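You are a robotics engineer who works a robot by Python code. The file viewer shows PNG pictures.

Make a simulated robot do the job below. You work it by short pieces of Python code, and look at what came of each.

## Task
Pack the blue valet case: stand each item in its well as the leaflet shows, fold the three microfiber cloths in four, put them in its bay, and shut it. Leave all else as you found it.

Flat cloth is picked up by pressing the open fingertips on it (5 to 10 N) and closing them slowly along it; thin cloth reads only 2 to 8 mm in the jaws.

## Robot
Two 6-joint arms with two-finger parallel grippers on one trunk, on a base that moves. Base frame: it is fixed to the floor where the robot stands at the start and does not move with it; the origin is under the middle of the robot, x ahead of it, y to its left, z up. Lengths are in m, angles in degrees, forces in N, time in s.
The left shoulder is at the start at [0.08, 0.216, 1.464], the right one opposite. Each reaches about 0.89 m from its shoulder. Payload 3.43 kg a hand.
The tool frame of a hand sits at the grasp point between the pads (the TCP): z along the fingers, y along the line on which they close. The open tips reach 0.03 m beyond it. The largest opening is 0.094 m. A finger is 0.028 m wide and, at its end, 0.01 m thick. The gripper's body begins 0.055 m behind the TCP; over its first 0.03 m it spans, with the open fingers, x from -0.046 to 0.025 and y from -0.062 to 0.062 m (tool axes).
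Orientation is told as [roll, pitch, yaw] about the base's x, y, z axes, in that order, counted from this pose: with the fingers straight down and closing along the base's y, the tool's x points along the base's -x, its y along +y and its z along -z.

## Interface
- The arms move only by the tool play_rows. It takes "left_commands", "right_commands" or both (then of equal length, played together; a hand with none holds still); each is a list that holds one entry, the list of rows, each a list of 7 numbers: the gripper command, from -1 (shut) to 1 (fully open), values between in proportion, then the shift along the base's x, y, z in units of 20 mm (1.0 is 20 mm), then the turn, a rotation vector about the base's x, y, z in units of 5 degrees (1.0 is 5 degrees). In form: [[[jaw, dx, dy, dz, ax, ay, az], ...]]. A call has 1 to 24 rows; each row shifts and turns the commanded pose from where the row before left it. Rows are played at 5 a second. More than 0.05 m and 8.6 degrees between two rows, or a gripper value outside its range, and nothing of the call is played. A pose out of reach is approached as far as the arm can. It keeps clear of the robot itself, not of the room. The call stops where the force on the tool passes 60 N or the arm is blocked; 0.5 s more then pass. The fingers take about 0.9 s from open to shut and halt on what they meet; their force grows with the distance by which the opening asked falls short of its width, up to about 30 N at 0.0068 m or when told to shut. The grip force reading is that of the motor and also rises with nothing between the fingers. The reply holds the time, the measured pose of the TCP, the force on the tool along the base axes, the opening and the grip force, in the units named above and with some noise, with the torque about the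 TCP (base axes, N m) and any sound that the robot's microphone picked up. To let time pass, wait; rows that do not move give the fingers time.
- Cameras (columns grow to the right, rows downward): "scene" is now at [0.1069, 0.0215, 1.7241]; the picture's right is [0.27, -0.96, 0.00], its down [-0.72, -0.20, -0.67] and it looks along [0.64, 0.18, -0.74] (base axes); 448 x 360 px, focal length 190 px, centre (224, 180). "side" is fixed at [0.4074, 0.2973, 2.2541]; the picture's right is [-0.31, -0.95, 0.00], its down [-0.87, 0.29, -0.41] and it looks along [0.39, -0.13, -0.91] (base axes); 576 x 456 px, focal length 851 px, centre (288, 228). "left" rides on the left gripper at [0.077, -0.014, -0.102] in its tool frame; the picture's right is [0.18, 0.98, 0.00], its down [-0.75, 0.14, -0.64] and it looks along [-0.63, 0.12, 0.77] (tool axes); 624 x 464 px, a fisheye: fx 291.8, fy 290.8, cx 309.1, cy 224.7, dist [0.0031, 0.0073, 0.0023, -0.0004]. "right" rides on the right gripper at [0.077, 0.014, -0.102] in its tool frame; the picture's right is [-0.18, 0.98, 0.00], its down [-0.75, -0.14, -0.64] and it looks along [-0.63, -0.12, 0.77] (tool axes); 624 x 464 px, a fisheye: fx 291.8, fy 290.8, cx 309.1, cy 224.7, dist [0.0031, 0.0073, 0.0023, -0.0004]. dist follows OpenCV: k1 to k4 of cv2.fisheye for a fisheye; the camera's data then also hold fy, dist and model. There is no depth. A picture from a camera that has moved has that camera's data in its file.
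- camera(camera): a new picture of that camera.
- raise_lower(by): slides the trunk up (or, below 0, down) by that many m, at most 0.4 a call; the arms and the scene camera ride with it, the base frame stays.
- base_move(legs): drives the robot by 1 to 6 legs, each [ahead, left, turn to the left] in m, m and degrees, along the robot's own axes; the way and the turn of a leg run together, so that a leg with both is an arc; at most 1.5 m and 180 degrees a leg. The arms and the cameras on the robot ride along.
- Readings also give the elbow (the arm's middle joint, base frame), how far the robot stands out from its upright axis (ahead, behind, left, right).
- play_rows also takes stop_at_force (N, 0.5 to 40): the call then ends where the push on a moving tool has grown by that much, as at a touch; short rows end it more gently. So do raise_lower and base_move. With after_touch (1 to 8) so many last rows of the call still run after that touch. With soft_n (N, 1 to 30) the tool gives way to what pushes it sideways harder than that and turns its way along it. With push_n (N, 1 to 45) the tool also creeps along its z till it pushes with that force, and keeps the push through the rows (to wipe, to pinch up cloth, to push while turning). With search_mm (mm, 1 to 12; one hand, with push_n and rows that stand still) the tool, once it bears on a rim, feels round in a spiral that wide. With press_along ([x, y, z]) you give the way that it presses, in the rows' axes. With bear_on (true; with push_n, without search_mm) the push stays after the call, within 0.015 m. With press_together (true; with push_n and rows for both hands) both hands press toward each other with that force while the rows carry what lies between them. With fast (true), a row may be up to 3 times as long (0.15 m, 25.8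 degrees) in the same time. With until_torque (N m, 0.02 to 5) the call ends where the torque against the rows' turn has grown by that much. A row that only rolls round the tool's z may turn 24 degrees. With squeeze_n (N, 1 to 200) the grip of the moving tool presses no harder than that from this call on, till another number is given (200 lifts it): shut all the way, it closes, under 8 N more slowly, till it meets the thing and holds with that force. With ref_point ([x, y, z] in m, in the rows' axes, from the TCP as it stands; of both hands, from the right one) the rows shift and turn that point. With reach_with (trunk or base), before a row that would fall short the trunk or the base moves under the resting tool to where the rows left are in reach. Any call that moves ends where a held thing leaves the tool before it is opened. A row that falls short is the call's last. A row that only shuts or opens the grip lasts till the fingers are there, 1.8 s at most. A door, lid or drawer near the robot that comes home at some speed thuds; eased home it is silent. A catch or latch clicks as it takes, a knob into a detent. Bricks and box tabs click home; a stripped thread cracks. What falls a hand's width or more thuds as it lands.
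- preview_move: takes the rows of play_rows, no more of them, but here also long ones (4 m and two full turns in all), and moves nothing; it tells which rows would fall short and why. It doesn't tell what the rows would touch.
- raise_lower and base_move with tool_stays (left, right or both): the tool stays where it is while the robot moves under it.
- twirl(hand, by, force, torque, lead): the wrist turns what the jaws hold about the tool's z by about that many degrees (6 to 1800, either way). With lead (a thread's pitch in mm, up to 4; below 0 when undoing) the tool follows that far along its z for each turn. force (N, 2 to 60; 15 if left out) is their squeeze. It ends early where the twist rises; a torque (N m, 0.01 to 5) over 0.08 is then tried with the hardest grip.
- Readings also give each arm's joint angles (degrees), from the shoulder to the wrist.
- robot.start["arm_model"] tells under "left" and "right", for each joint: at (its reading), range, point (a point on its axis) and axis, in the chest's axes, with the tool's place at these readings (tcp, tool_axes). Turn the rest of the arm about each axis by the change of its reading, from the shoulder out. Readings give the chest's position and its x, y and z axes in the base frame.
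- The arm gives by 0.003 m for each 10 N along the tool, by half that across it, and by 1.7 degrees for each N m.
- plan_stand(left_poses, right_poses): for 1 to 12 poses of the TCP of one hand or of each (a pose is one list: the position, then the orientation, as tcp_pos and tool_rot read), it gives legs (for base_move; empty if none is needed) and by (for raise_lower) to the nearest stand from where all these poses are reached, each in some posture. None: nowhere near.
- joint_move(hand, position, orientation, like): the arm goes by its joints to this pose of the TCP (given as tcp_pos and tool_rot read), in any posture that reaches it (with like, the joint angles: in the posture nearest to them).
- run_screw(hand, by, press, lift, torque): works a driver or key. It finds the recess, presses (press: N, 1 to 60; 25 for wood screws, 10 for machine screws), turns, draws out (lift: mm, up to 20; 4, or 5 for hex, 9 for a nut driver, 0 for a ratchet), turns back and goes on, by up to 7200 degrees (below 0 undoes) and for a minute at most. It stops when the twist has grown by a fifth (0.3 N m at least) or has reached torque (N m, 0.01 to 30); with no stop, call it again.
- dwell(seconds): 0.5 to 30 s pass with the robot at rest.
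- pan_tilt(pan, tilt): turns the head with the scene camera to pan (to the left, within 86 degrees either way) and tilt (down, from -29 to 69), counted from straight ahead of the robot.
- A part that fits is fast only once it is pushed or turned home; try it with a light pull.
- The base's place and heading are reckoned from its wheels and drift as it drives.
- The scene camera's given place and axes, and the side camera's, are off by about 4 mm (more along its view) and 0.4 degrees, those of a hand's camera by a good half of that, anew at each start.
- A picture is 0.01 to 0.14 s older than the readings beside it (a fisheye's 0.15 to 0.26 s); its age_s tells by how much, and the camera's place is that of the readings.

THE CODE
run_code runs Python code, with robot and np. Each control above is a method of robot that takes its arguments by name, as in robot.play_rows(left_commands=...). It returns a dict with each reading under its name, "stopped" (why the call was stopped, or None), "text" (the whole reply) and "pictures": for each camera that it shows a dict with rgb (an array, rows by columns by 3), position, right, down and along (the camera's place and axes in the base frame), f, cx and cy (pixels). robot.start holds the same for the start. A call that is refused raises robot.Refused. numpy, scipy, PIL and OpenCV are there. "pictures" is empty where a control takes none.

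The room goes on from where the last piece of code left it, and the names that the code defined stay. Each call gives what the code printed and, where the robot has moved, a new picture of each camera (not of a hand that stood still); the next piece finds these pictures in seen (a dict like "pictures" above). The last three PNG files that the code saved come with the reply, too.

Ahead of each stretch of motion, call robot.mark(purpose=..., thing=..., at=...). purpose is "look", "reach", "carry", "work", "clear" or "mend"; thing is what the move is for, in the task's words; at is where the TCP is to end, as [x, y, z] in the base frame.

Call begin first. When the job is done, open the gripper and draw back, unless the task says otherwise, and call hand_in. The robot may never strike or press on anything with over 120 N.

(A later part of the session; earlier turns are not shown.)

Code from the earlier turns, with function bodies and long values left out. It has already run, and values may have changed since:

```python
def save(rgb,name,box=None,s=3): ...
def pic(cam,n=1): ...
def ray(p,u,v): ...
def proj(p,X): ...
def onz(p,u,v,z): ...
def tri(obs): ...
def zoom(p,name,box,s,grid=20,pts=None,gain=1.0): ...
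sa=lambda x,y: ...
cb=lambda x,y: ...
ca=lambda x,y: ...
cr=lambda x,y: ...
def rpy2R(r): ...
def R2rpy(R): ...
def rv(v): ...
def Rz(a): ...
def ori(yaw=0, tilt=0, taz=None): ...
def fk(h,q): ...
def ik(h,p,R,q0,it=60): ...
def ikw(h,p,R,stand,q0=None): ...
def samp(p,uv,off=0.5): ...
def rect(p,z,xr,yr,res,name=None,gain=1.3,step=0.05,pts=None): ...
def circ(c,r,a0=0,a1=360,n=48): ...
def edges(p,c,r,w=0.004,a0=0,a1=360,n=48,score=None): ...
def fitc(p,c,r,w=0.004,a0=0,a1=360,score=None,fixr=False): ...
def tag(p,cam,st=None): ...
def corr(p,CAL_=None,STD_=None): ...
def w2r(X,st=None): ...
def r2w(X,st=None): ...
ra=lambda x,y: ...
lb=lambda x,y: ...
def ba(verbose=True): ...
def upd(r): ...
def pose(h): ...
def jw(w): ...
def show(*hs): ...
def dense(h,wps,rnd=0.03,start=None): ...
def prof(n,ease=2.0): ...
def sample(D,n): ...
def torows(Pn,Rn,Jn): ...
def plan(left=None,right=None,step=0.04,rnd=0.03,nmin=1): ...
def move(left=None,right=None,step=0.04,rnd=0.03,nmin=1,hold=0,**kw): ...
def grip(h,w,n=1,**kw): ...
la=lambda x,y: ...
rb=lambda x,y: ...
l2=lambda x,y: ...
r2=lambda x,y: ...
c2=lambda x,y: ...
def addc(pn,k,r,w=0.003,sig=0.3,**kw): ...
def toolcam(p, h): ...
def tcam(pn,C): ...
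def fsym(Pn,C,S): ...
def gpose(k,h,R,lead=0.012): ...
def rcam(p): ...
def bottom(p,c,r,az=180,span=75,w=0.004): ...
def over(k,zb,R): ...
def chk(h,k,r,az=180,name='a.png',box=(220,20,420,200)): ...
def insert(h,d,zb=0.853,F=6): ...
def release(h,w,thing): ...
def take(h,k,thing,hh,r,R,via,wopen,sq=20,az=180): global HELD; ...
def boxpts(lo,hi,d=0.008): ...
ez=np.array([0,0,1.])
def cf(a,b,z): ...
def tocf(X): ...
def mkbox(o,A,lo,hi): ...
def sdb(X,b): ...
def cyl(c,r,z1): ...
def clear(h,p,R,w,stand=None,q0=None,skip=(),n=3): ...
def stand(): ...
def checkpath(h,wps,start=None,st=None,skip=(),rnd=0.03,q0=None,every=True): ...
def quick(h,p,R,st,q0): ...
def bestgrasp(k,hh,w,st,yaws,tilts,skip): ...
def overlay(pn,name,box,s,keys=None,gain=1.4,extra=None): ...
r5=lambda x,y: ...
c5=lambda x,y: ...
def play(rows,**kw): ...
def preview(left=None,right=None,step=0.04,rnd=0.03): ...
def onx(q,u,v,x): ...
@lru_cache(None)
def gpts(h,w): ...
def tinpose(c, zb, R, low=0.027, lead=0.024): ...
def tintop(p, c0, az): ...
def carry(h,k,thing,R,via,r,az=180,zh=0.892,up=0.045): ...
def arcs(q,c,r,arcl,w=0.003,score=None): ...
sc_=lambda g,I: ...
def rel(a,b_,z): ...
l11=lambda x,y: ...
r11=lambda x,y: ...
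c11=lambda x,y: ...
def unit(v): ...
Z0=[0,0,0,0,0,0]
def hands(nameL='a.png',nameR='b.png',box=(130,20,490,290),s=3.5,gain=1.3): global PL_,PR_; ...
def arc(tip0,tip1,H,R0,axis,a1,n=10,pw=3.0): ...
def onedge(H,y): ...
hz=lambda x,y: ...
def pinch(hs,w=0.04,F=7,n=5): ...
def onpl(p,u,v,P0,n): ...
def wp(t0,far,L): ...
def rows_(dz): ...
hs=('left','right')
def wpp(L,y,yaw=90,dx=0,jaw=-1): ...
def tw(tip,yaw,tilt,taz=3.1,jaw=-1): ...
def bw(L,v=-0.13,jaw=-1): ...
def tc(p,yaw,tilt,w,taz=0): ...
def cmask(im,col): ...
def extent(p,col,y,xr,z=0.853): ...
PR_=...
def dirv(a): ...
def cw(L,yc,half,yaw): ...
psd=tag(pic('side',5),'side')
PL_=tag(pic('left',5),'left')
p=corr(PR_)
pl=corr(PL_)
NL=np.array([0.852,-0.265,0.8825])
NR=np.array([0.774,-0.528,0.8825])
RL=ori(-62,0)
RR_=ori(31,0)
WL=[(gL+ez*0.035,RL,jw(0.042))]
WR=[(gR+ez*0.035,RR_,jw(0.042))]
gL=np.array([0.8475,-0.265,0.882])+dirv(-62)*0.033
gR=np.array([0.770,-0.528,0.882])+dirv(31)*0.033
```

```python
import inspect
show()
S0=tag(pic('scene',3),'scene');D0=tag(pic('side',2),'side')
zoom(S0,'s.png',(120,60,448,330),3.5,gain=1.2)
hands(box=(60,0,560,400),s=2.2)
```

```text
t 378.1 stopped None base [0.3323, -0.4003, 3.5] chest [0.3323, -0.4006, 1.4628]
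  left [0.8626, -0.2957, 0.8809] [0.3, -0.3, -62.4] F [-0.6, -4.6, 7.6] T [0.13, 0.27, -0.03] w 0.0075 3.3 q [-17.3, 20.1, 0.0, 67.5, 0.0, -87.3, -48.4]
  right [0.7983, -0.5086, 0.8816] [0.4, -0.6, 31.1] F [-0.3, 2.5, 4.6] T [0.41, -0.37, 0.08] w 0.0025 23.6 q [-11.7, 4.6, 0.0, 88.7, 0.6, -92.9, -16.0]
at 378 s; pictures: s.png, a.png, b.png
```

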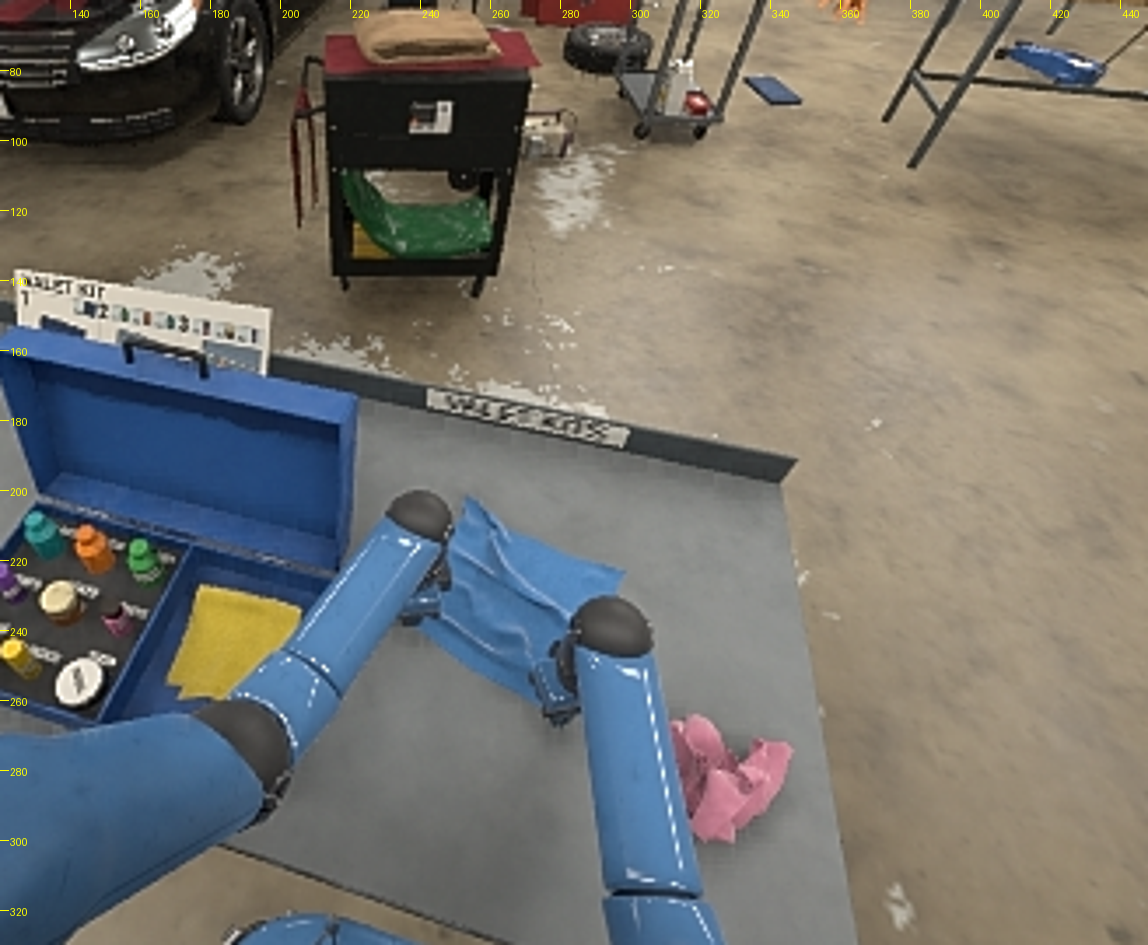

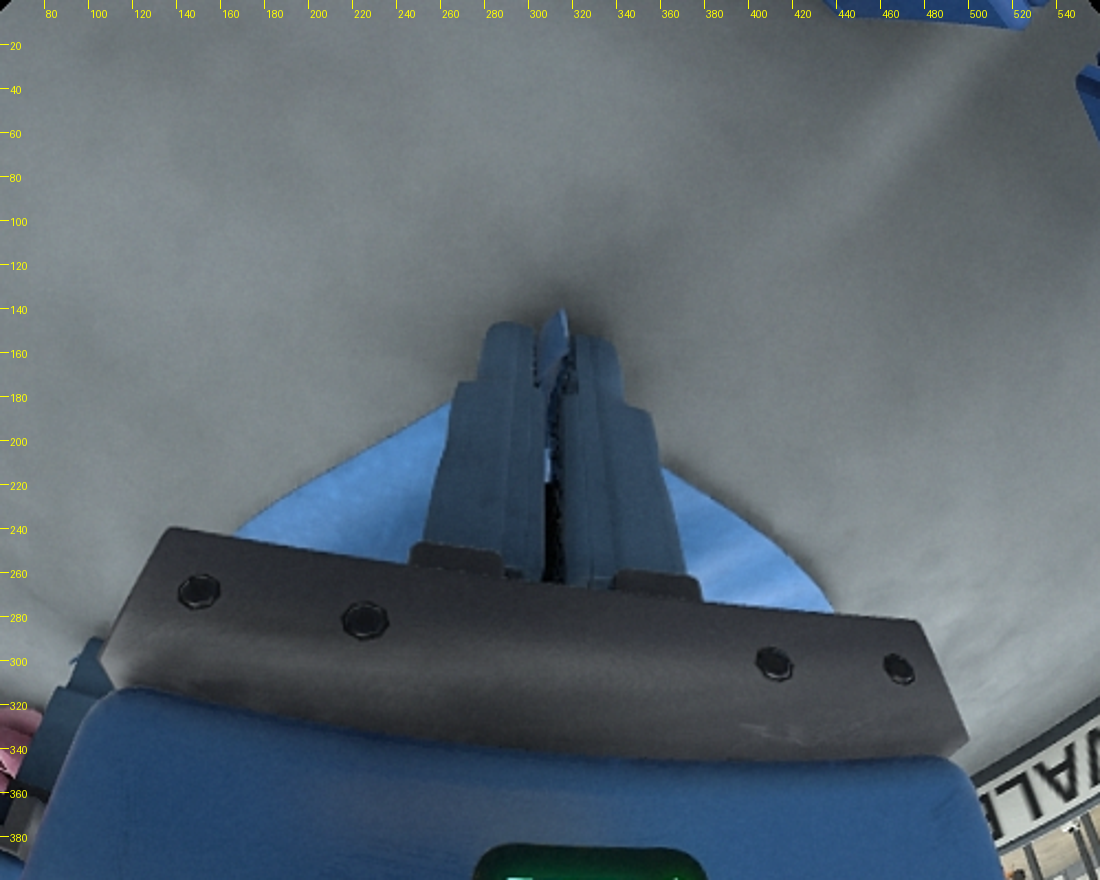

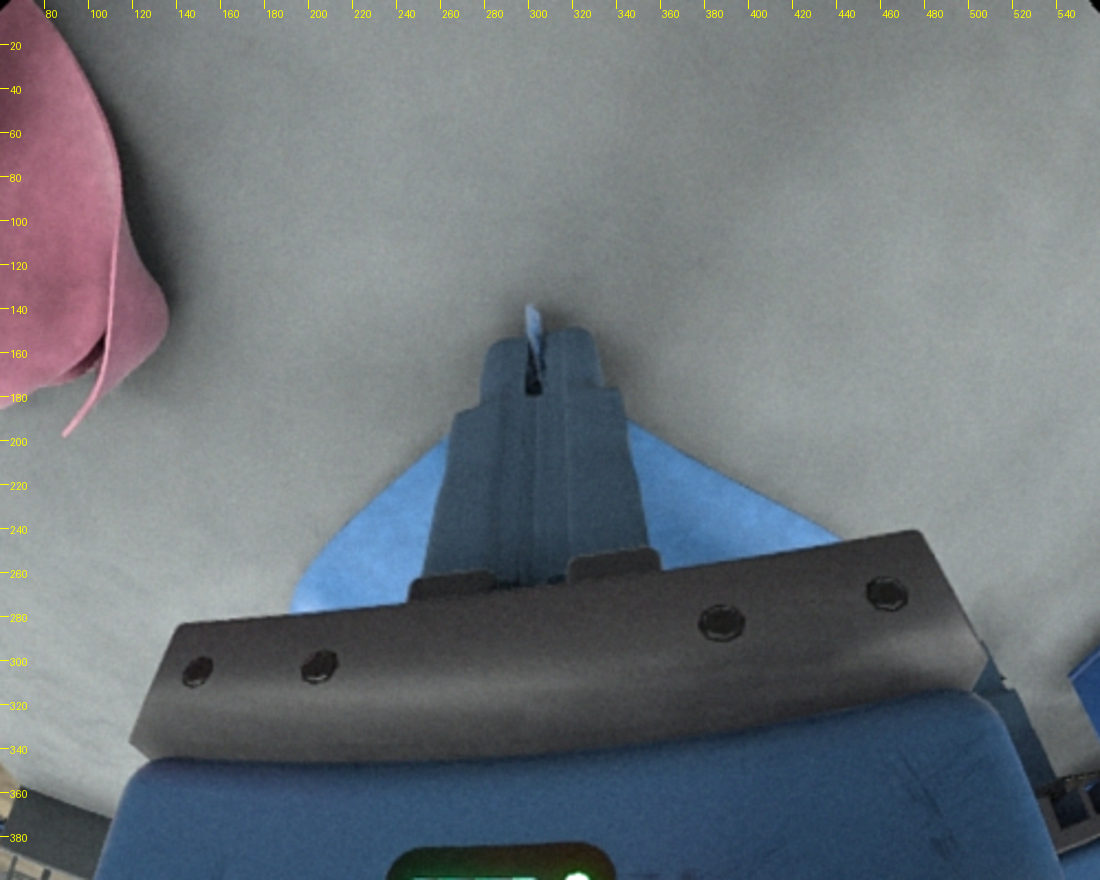

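```python
robot.mark(purpose='reach',thing='blue microfiber cloth',at=[0.8626,-0.2957,0.881])
r=play({'left':[[-1,0,0,0,0,0,0]]*3})
show()
```

```text
t 378.8 stopped None base [0.3323, -0.4003, 3.5] chest [0.3323, -0.4006, 1.4628]
  left [0.8626, -0.2957, 0.8809] [0.3, -0.3, -62.4] F [-0.6, -4.6, 7.6] T [0.13, 0.28, -0.03] w 0.0075 3.2 q [-17.3, 20.1, 0.0, 67.5, 0.0, -87.3, -48.4]
  right [0.7983, -0.5086, 0.8816] [0.4, -0.6, 31.1] F [-0.3, 2.4, 4.7] T [0.43, -0.37, 0.07] w 0.0025 23.4 q [-11.7, 4.6, 0.0, 88.7, 0.6, -92.9, -16.0]
at 379 s; pictures: scene, side
```

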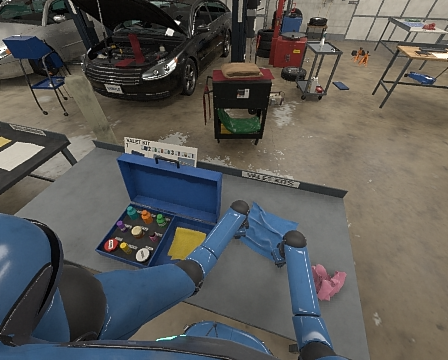

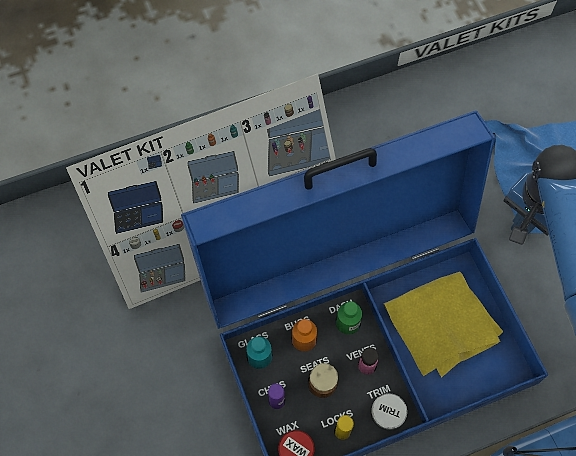

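```python
r=play({'left':[[jw(0.011),0,0,0,0,0,0],[-1,0,0,0,0,0,0],[-1,0,0,0,0,0,0]]})
show('left');print(r['text'][:1500])
```

```text
t 381.9 stopped None base [0.3323, -0.4003, 3.5] chest [0.333, -0.4005, 1.4628]
  left [0.8633, -0.2976, 0.8823] [-0.1, -0.6, -62.5] F [2.2, -2.9, 0.6] T [0.02, 0.75, -0.04] w 0.0027 8.5 q [-17.3, 20.3, 0.0, 67.6, 0.5, -87.6, -48.6]
time_s: 381.9
left_tcp_pos: [0.8633, -0.2976, 0.8823]
left_tool_rot: [-0.1, -0.6, -62.5]
left_ft_force: [2.2, -2.9, 0.6]
left_mean force: [2.21, -1.97, -0.82]
left_wrist_torque: [0.02, 0.75, -0.04]
left_gripper_width: 0.0027
left_finger_force: 8.5
left_joint angles: [-17.3, 20.3, 0.0, 67.6, 0.5, -87.6, -48.6]
left_elbow: [0.557, -0.219, 1.136]
right_tcp_pos: [0.7985, -0.5091, 0.8815]
right_tool_rot: [0.3, -0.5, 31.1]
right_ft_force: [-1.0, 0.6, 5.7]
right_mean force: [-1.26, 0.44, 5.68]
right_wrist_torque: [0.42, -0.26, 0.04]
right_gripper_width: 0.0025
right_finger_force: 23.7
right_joint angles: [-11.7, 4.6, 0.0, 88.8, 0.5, -93.0, -16.0]
right_elbow: [0.49, -0.594, 1.105]
left joints allow a turn about the tool's z of: [120.0, -220.0]
trunk travel left (down, up): [-0.794, 0.046]
robot x, y, heading: [0.3323, -0.4003, 3.5]
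stands out: [0.59, 0.4, 0.37, 0.34]
chest position: [0.333, -0.4005, 1.4628]
chest axes: [[0.9983, 0.0585, 0.0007], [-0.0585, 0.9983, -0.0002], [-0.0007, 0.0001, 1.0]]
head pan, tilt: [15.7, 48.1]
at 382 s; pictures: scene, left, side
```

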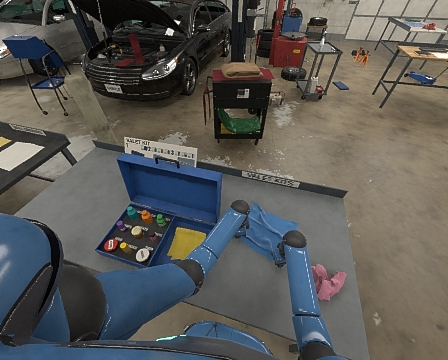

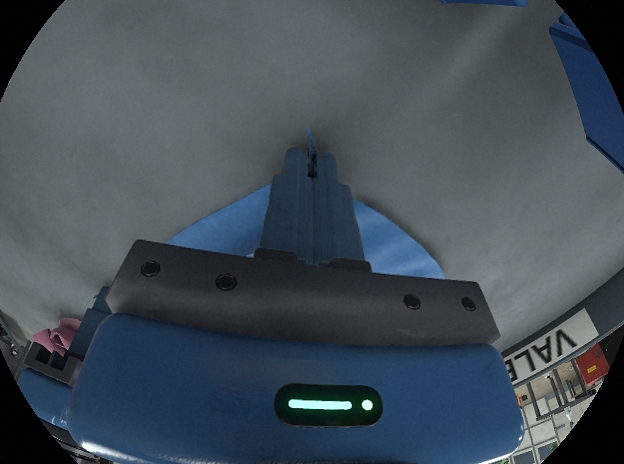

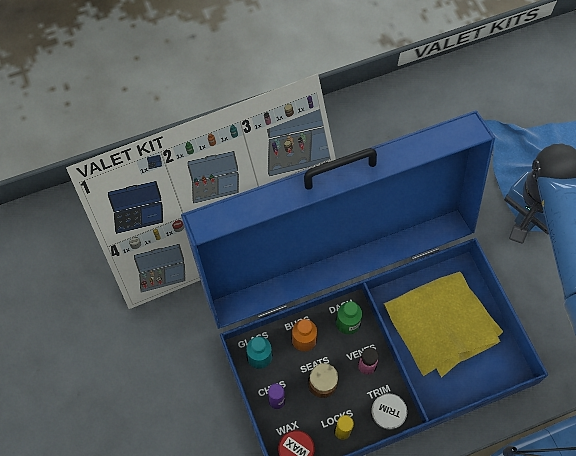

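```python
S0=corr(tag(pic('scene',6),'scene'));D0=corr(tag(pic('side',3),'side'))
rect(S0,0.855,(0.6,1.2),(-0.85,-0.15),0.0007,'s.png',gain=1.2)
zoom(D0,'d.png',(456,100,576,260),6,gain=1.5)
zoom(S0,'e.png',(230,190,310,275),11,gain=1.2)
```

```text
at 382 s; pictures: s.png, d.png, e.png
```

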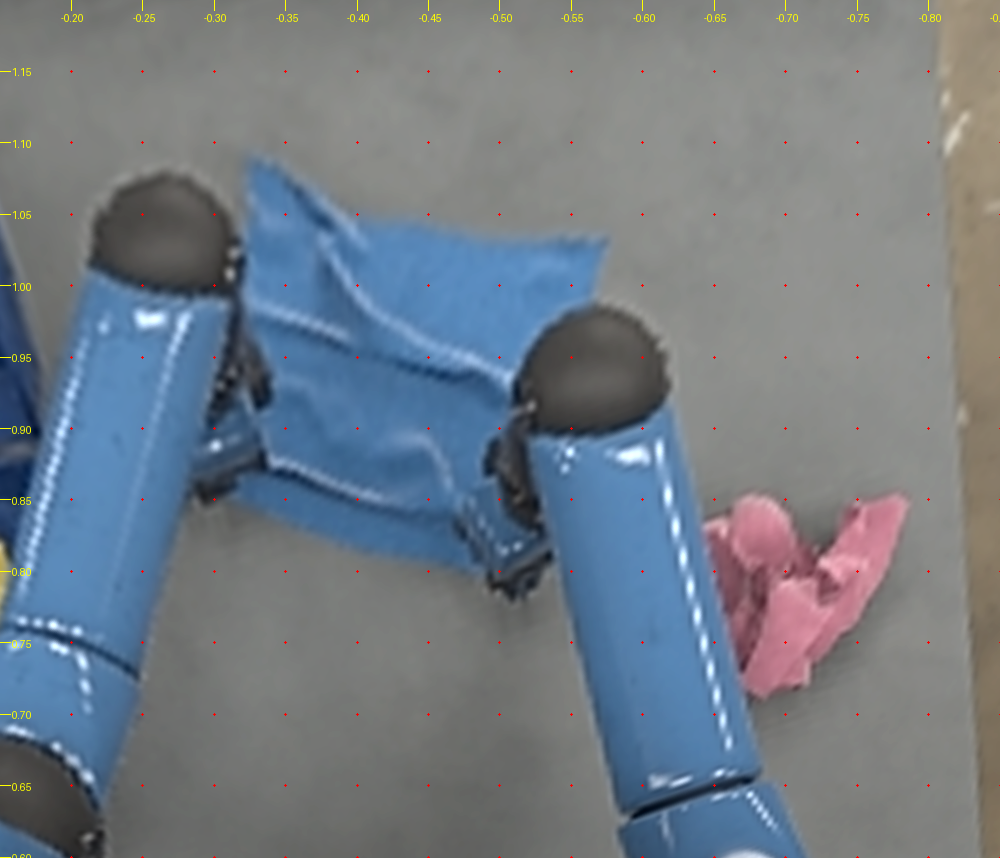

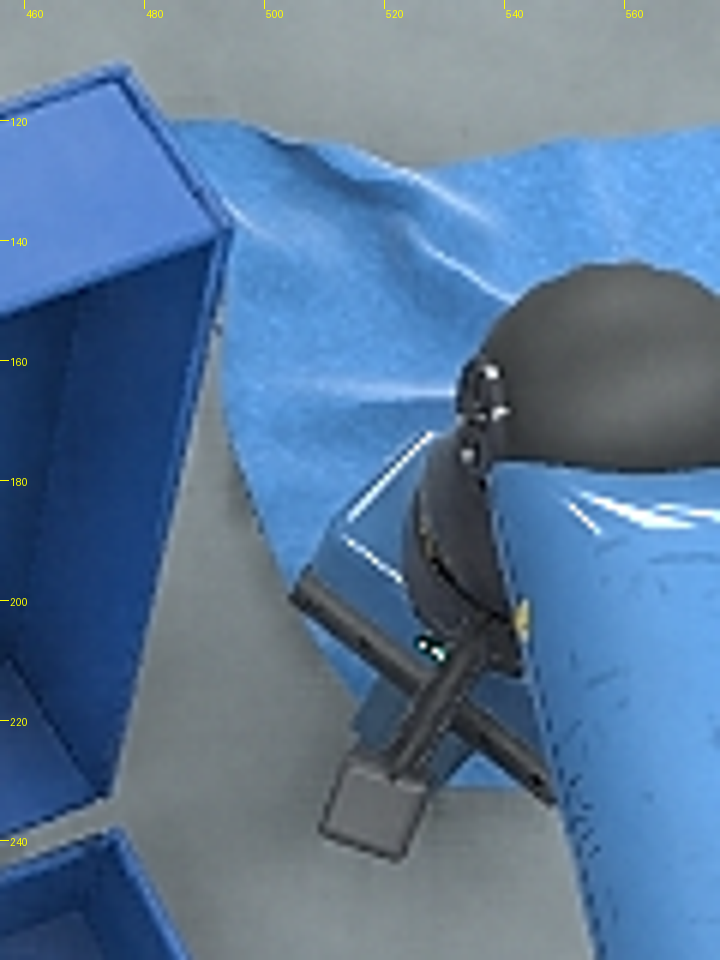

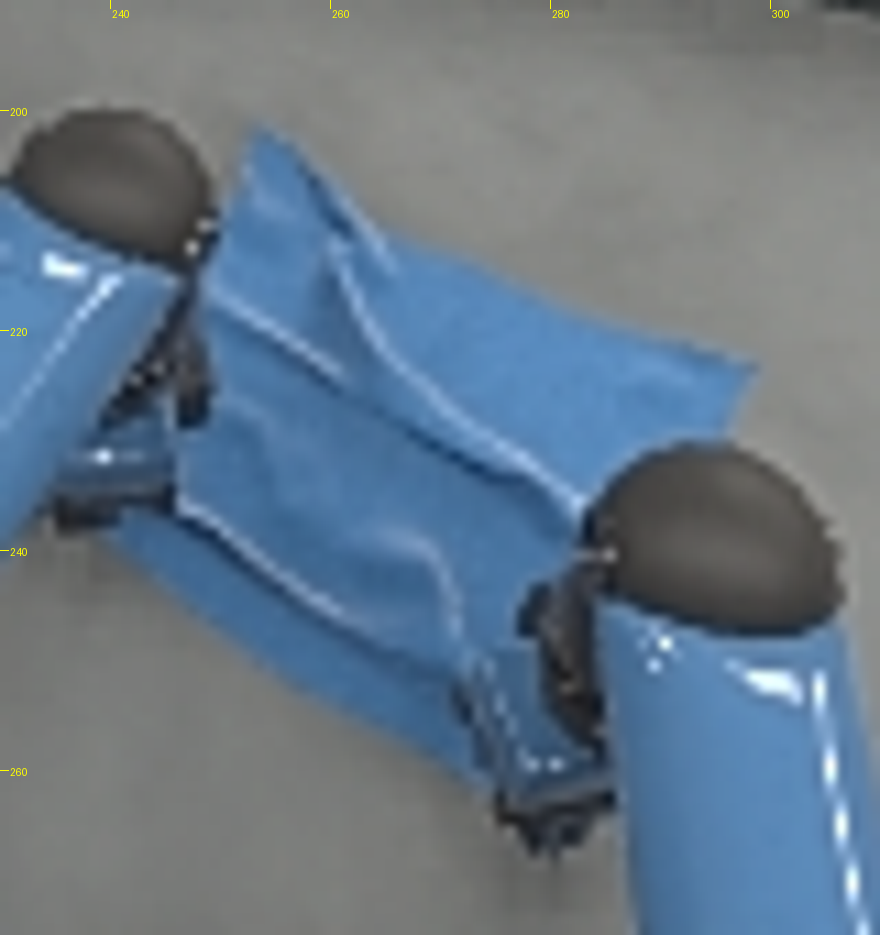

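```python
yc=-0.424
WL=[tw((0.848,-0.303,0.93),-60,7,0)];WR=[tw((0.802,-0.513,0.93),38,7,0)]
a,b=cw([(0.80,1.05,23,0.107,52),(0.772,1.142,33,0.107,55)],yc,0,0)
WL+=a;WR+=b
preview(WL,WR)
qL=checkpath('left',WL,skip=('table',));qR=checkpath('right',WR,skip=('table',))
LAY=[(0.772,1.11,32,0.107,55),(0.80,1.07,27,0.107,55),(0.845,1.03,20,0.107,55),(0.885,0.995,14,0.107,55),(0.90,0.975,10,0.107,55)]
a,b=cw(LAY,yc,0,0)
preview(WL+a,WR+b)
```

```text
right hand would fall short: row 10 (row 10: joint 3 at its end (1 is at the shoulder); short by 0.006 m and 1.0 degrees; no clear posture reaches the last pose from here; it does with the base -0.071 m ahead and 0.071 to the left; it does with the tool turned by [-12.0, -3.0, -8.0] degrees about the base axes; with reach_with the robot looks for a place from which the rows are in reach)
n 15 max ik err 0.0002 end q [ -33.    4.    0.  140.  -17. -113.  -37.] max|q6| 113.0 max dq 7.0
   ((0.054, 'cam', 'lid'), 0, array([ 0.863, -0.298,  0.882]), array([-17.,  20.,   0.,  67.,   1., -87., -49.]), np.float64(0.0))
   ((0.058, 'body', 'lid'), 1, array([ 0.861, -0.298,  0.891]), array([-18.,  19.,   0.,  71.,   0., -89., -48.]), np.float64(0.0002))
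   ((0.154, 'fing', 'lid'), 12, array([ 0.772, -0.317,  1.122]), array([ -30.,    3.,    0.,  132.,  -13., -109.,  -34.]), np.float64(0.0))
n 14 max ik err 0.006 end q [ -17.   -3.    0.  147.  -12. -113.  -43.] max|q6| 113.0 max dq 6.0
   ((0.262, 'body', 'wallR'), 0, array([ 0.798, -0.509,  0.881]), array([-12.,   5.,   0.,  89.,   0., -93., -16.]), np.float64(0.0))
   ((0.293, 'body', 'lid'), 5, array([ 0.796, -0.517,  0.983]), array([ -12.,    0.,    0.,  111.,   -3., -102.,  -26.]), np.float64(0.0))
every row is in reach
at 382 s; pictures: scene, side
```

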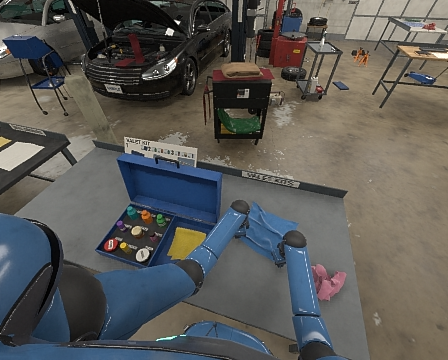

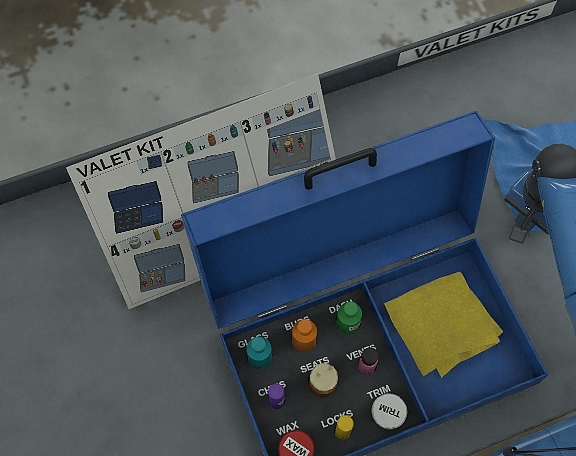

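```python
WL=[tw((0.848,-0.303,0.93),-60,7,0)];WR=[tw((0.802,-0.513,0.93),38,7,0)]
a,b=cw([(0.803,1.05,23,0.107,52),(0.778,1.132,33,0.107,55)],yc,0,0)
WL+=a;WR+=b
if preview(WL,WR):
    robot.mark(purpose='work',thing='blue microfiber cloth',at=list(WL[-1][0]))
    move(WL,WR,step=0.025,hold=2);show()
    S0=corr(tag(pic('scene',4),'scene'));zoom(S0,'s.png',(200,160,340,320),6.5,gain=1.2)
    hands(box=(0,0,624,464),s=1.6)
```

```text
every row is in reach
t 385.3 stopped None base [0.3324, -0.4003, 3.5] chest [0.3345, -0.4006, 1.4628]
  left [0.7618, -0.3137, 1.1517] [28.1, -17.8, -58.7] F [1.2, -4.2, -1.3] T [0.32, 0.23, 0.24] w 0.0025 8.7 q [-32.0, 2.6, 0.0, 138.0, -16.9, -110.5, -35.8]
  right [0.7616, -0.5324, 1.1538] [-27.7, -18.0, 59.3] F [-0.6, 0.0, -0.1] T [0.2, -0.13, 0.2] w 0.0025 24.2 q [-16.1, -3.7, 0.0, 145.8, -11.2, -110.7, -42.3]
at 386 s; pictures: scene, right, left, side, s.png, a.png, b.png
```

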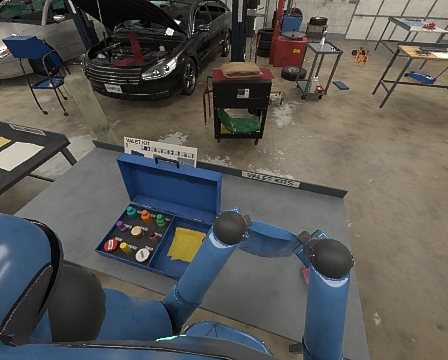

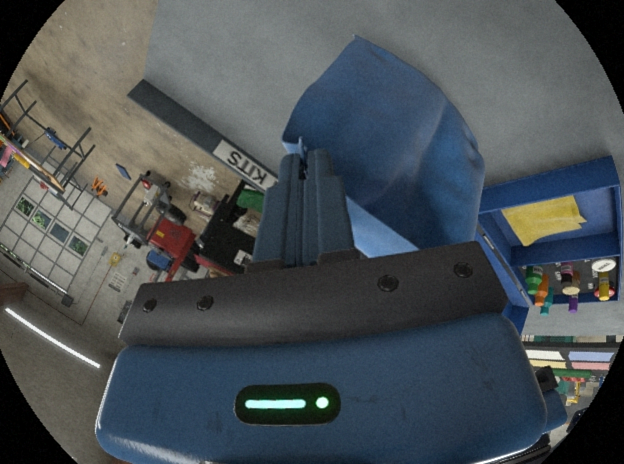

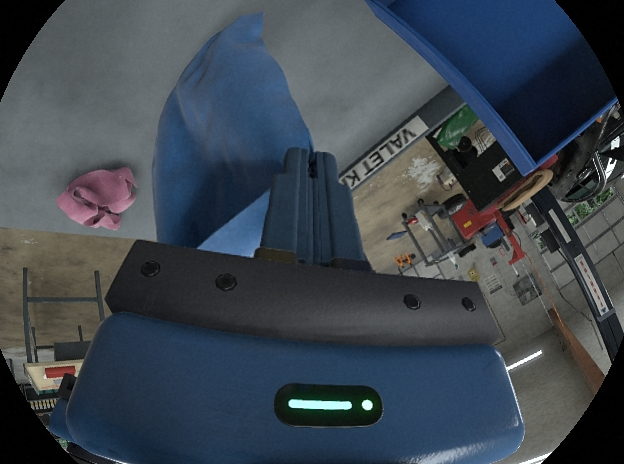

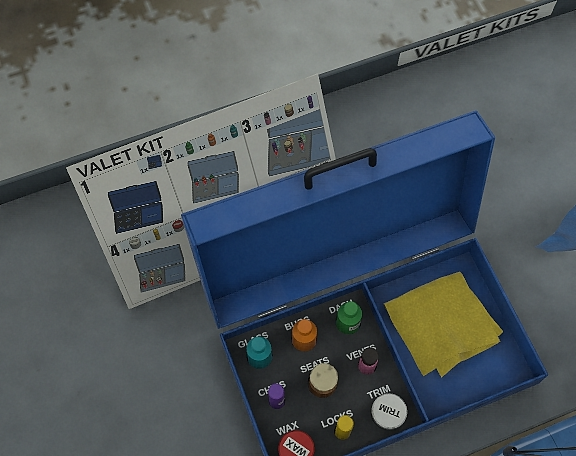

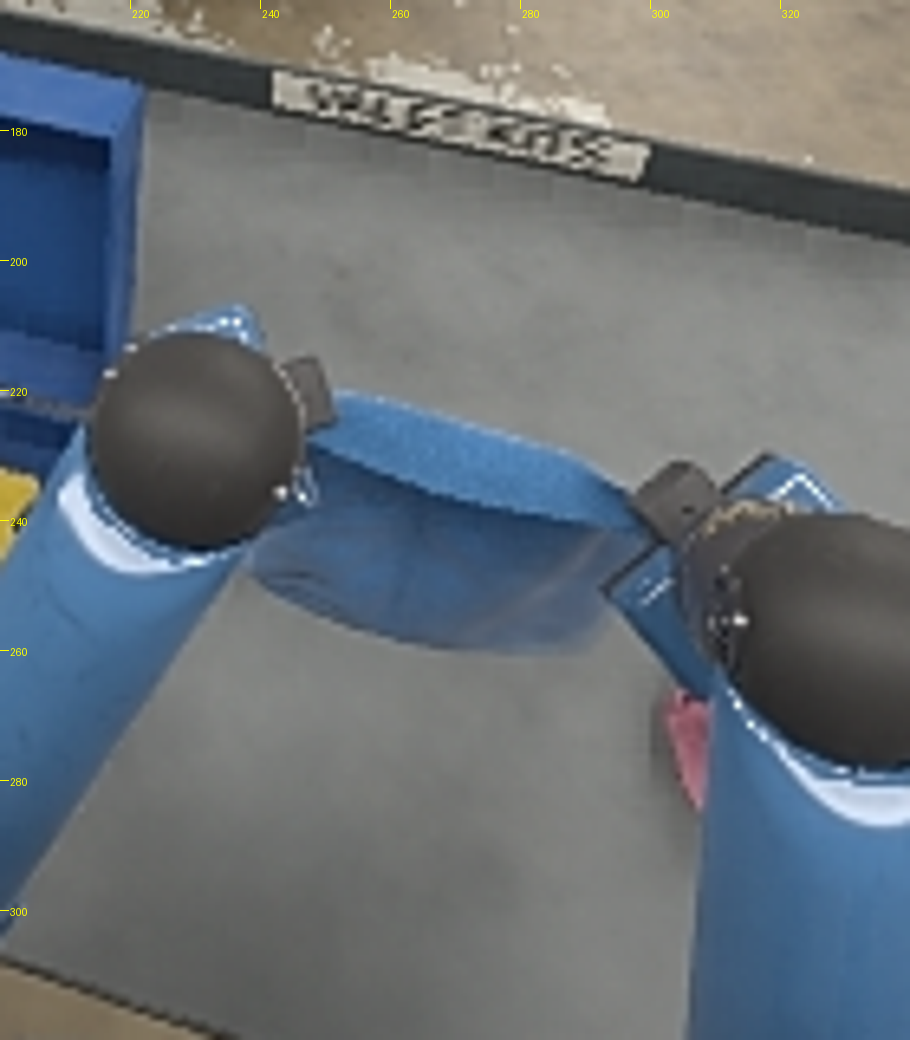

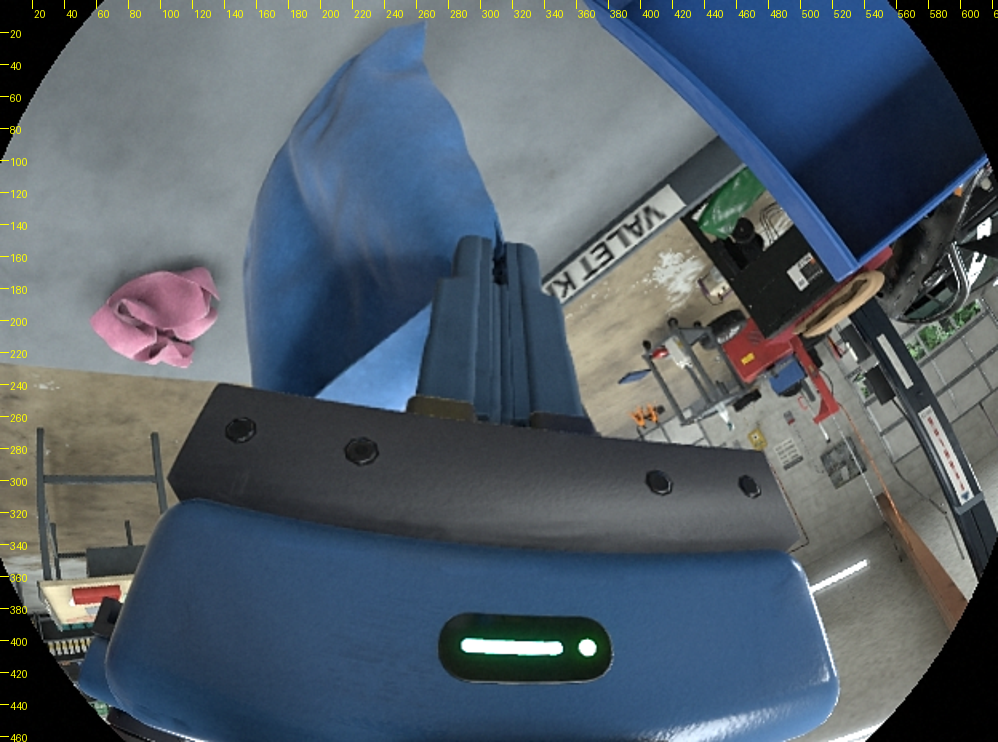

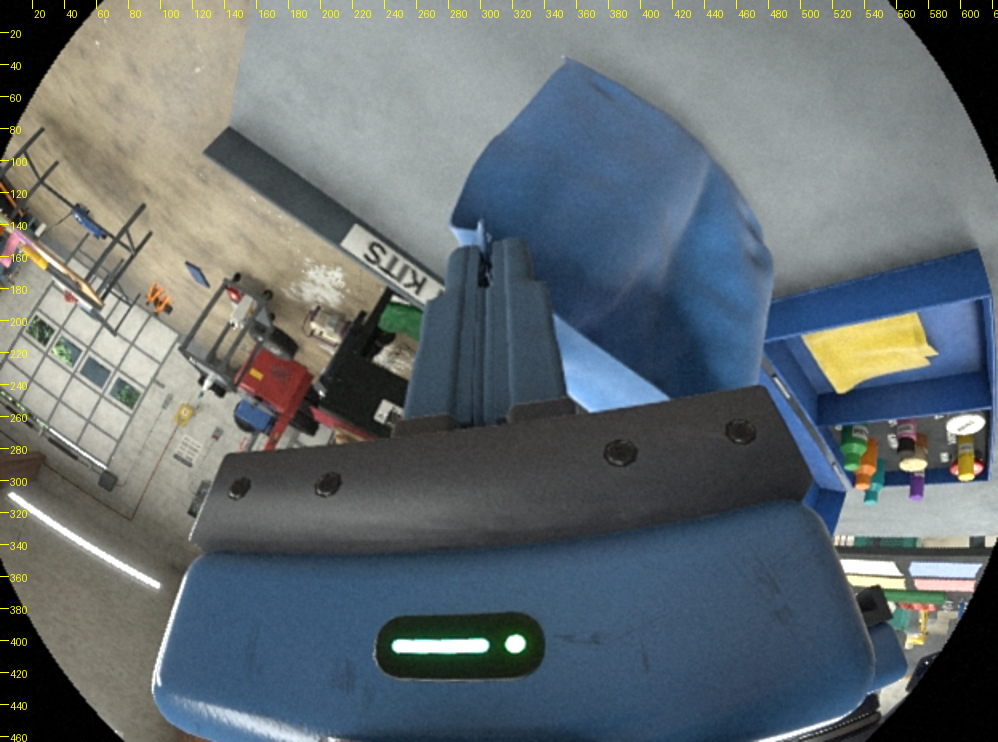

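```python
D0=corr(tag(pic('side',3),'side'));L=corr(PL_);R_=corr(PR_)
zoom(D0,'d.png',(506,180,576,280),9,gain=1.5)
print(tri([(L,264,12),(D0,541,248)]))
print(tri([(R_,354,35),(S0,292,259)]))
for z in (0.86,0.88,0.90):
    print(z,'S bottom',[onz(S0,u,v,z).round(3) for u,v in ((238,248),(250,255),(262,258.5),(275,260.5),(290,260))])
    print(z,'R corner',onz(R_,354,35,z).round(3),'L corner',onz(L,264,12,z).round(3))
    print(z,'L edge',[onz(L,u,v,z).round(3) for u,v in ((240,18),(215,40),(185,75),(160,125),(153,180))])
    print(z,'R edge',[onz(R_,u,v,z).round(3) for u,v in ((400,60),(440,92),(470,130),(483,165))])
zoom(PL_,'a.png',(130,0,330,260),4,gain=1.5);zoom(PR_,'b.png',(270,10,510,270),4,gain=1.3)
```

```text
(array([ 0.7956, -0.2832,  0.9242]), [array([0.2, 0.5]), array([-0.1,  0.3])])
(array([ 0.807 , -0.5453,  0.9303]), [array([ 3.3, -1.8]), array([ 0.4, -0.9])])
0.86 S bottom [array([ 0.804, -0.318,  0.86 ]), array([ 0.791, -0.378,  0.86 ]), array([ 0.793, -0.433,  0.86 ]), array([ 0.804, -0.489,  0.86 ]), array([ 0.828, -0.551,  0.86 ])]
0.86 R corner [ 0.85  -0.535  0.86 ] L corner [ 0.826 -0.287  0.86 ]
0.86 L edge [array([ 0.808, -0.311,  0.86 ]), array([ 0.802, -0.352,  0.86 ]), array([ 0.8  , -0.413,  0.86 ]), array([ 0.813, -0.5  ,  0.86 ]), array([ 0.859, -0.614,  0.86 ])]
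0.86 R edge [array([ 0.823, -0.473,  0.86 ]), array([ 0.805, -0.405,  0.86 ]), array([ 0.798, -0.328,  0.86 ]), array([ 0.81 , -0.253,  0.86 ])]
0.88 S bottom [array([ 0.795, -0.319,  0.88 ]), array([ 0.783, -0.378,  0.88 ]), array([ 0.785, -0.431,  0.88 ]), array([ 0.795, -0.486,  0.88 ]), array([ 0.819, -0.547,  0.88 ])]
0.88 R corner [ 0.839 -0.538  0.88 ] L corner [ 0.816 -0.286  0.88 ]
0.88 L edge [array([ 0.799, -0.309,  0.88 ]), array([ 0.794, -0.347,  0.88 ]), array([ 0.792, -0.404,  0.88 ]), array([ 0.804, -0.487,  0.88 ]), array([ 0.847, -0.594,  0.88 ])]
0.88 R edge [array([ 0.814, -0.479,  0.88 ]), array([ 0.797, -0.416,  0.88 ]), array([ 0.79 , -0.343,  0.88 ]), array([ 0.801, -0.272,  0.88 ])]
0.9 S bottom [array([ 0.787, -0.321,  0.9  ]), array([ 0.774, -0.378,  0.9  ]), array([ 0.777, -0.43 ,  0.9  ]), array([ 0.787, -0.483,  0.9  ]), array([ 0.81 , -0.543,  0.9  ])]
0.9 R corner [ 0.828 -0.541  0.9  ] L corner [ 0.807 -0.285  0.9  ]
0.9 L edge [array([ 0.791, -0.306,  0.9  ]), array([ 0.786, -0.342,  0.9  ]), array([ 0.784, -0.396,  0.9  ]), array([ 0.795, -0.473,  0.9  ]), array([ 0.836, -0.574,  0.9  ])]
0.9 R edge [array([ 0.805, -0.486,  0.9  ]), array([ 0.788, -0.426,  0.9  ]), array([ 0.782, -0.358,  0.9  ]), array([ 0.793, -0.291,  0.9  ])]
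at 388 s; pictures: d.png, a.png, b.png
```

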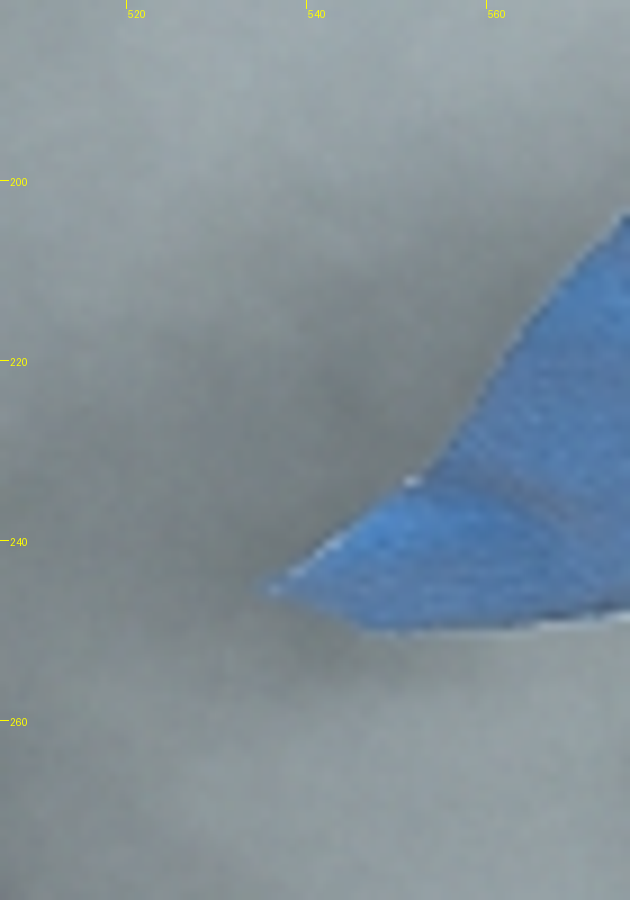

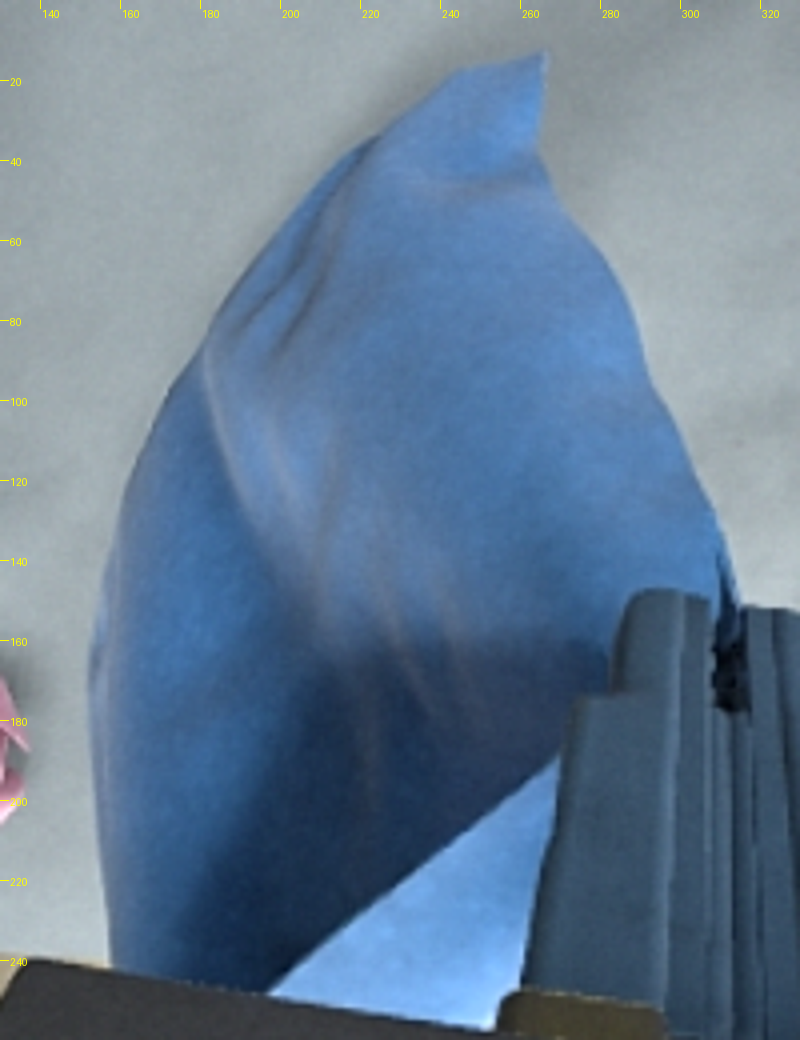

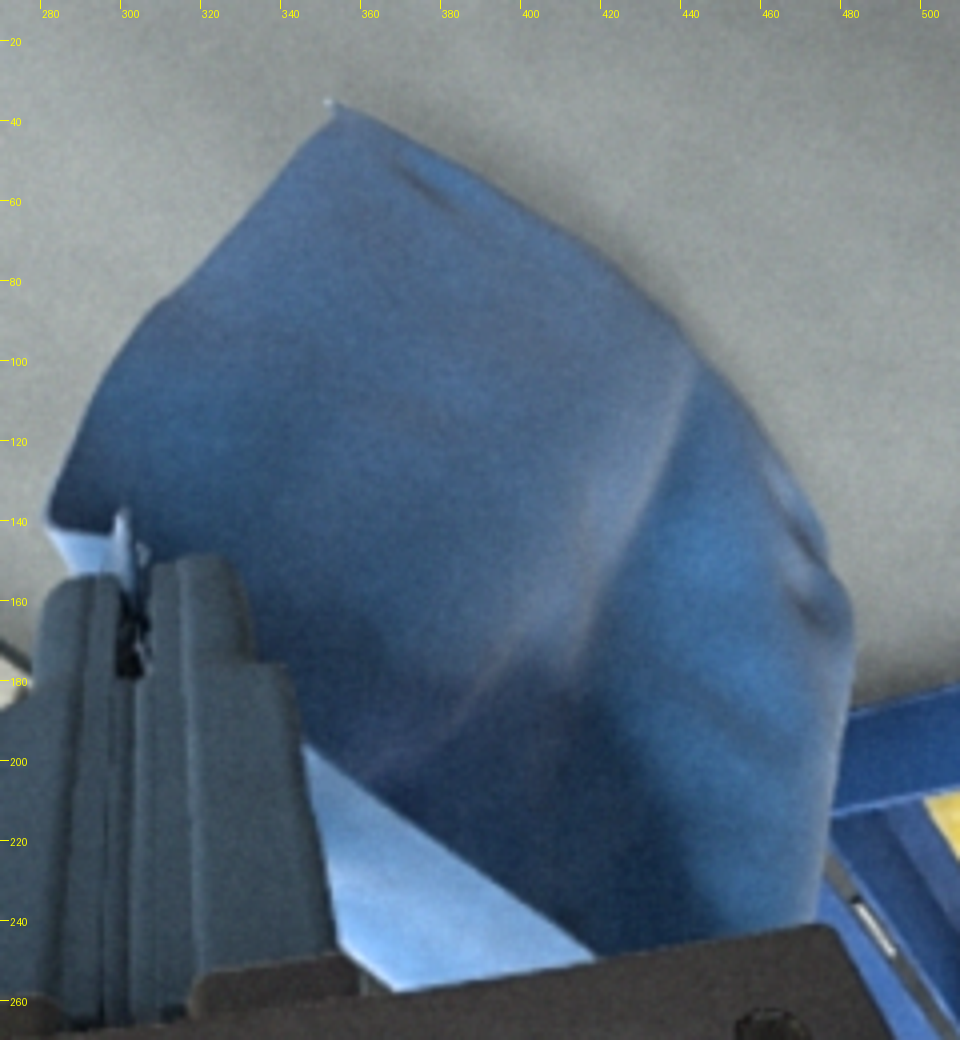

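```python
print(tri([(L,266,12.5),(D0,536,245.5)]))
print(tri([(L,245,17),(D0,547,250)]))
LAY=[(0.755,1.105,32,0.107,55),(0.752,1.085,31,0.107,55),(0.79,1.058,26,0.107,55),(0.84,1.025,20,0.107,55),(0.885,0.99,14,0.107,55),(0.897,0.975,11,0.107,55)]
a,b=cw(LAY,yc,0,0)
preview(a,b,step=0.02)
qL=checkpath('left',a,skip=('table',))
```

```text
(array([ 0.8066, -0.2838,  0.9076]), [array([0.5, 1.2]), array([-0.1,  0.8])])
(array([ 0.7961, -0.3025,  0.8981]), [array([0.4, 0.9]), array([-0.1,  0.6])])
every row is in reach
n 11 max ik err 0.0002 end q [-20.  20.   0.  89.  -3. -99. -39.] max|q6| 110.0 max dq 8.0
   ((0.076, 'body', 'lid'), 10, array([ 0.886, -0.317,  1.01 ]), array([-21.,  19.,   0.,  92.,  -4., -99., -39.]), np.float64(0.0))
   ((0.156, 'fing', 'lid'), 4, array([ 0.764, -0.317,  1.093]), array([ -30.,   -1.,    0.,  130.,  -12., -104.,  -34.]), np.float64(0.0))
at 388 s; pictures: scene, side
```

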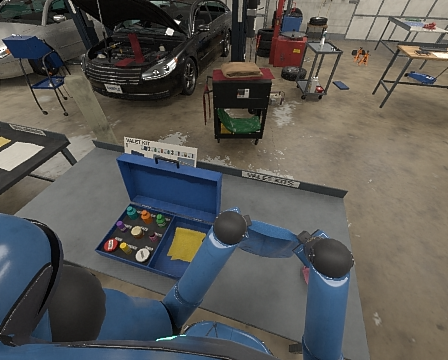

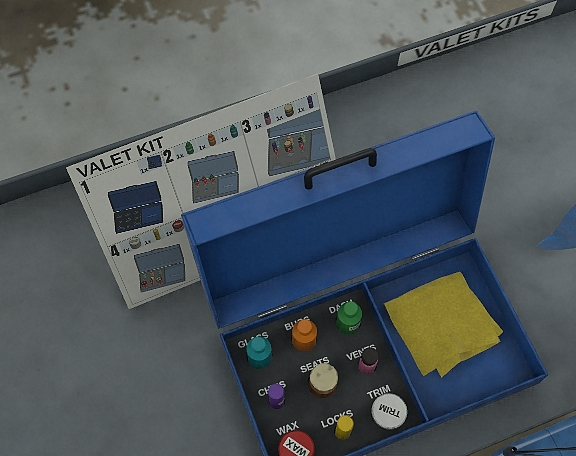

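```python
LAY=[(0.755,1.11,32,0.107,55),(0.752,1.092,31,0.107,55),(0.795,1.063,26,0.107,55),(0.845,1.027,20,0.107,55),(0.888,0.992,14,0.107,55),(0.902,0.975,11,0.107,55)]
a,b=cw(LAY,yc,0,0)
robot.mark(purpose='work',thing='blue microfiber cloth',at=list(a[-1][0]))
move(a,b,step=0.015,rnd=0.015);show()
S0=corr(tag(pic('scene',4),'scene'));rect(S0,0.855,(0.62,1.1),(-0.7,-0.15),0.0006,'s.png',gain=1.2)
PL_=tag(pic('left',2),'left');PR_=tag(pic('right',2),'right')
rect(corr(PL_),0.855,(0.62,1.1),(-0.7,-0.15),0.0006,'a.png',gain=1.3);rect(corr(PR_),0.855,(0.62,1.1),(-0.7,-0.15),0.0006,'b.png',gain=1.2)
```

```text
t 391.8 stopped None base [0.3323, -0.4003, 3.5] chest [0.3341, -0.4007, 1.4628]
  left [0.8959, -0.3166, 1.0044] [9.2, -6.4, -55.5] F [1.0, 0.0, -0.1] T [0.02, 0.22, 0.08] w 0.0025 8.7 q [-20.0, 20.6, 0.0, 88.4, -3.3, -98.3, -39.1]
  right [0.8956, -0.5308, 1.0048] [-9.5, -6.2, 55.4] F [-0.5, 0.0, 0.2] T [0.04, -0.18, 0.09] w 0.0025 24.0 q [-7.4, 14.7, 0.0, 97.2, -2.5, -100.8, -44.8]
at 392 s; pictures: scene, right, left, side, s.png, a.png, b.png
```

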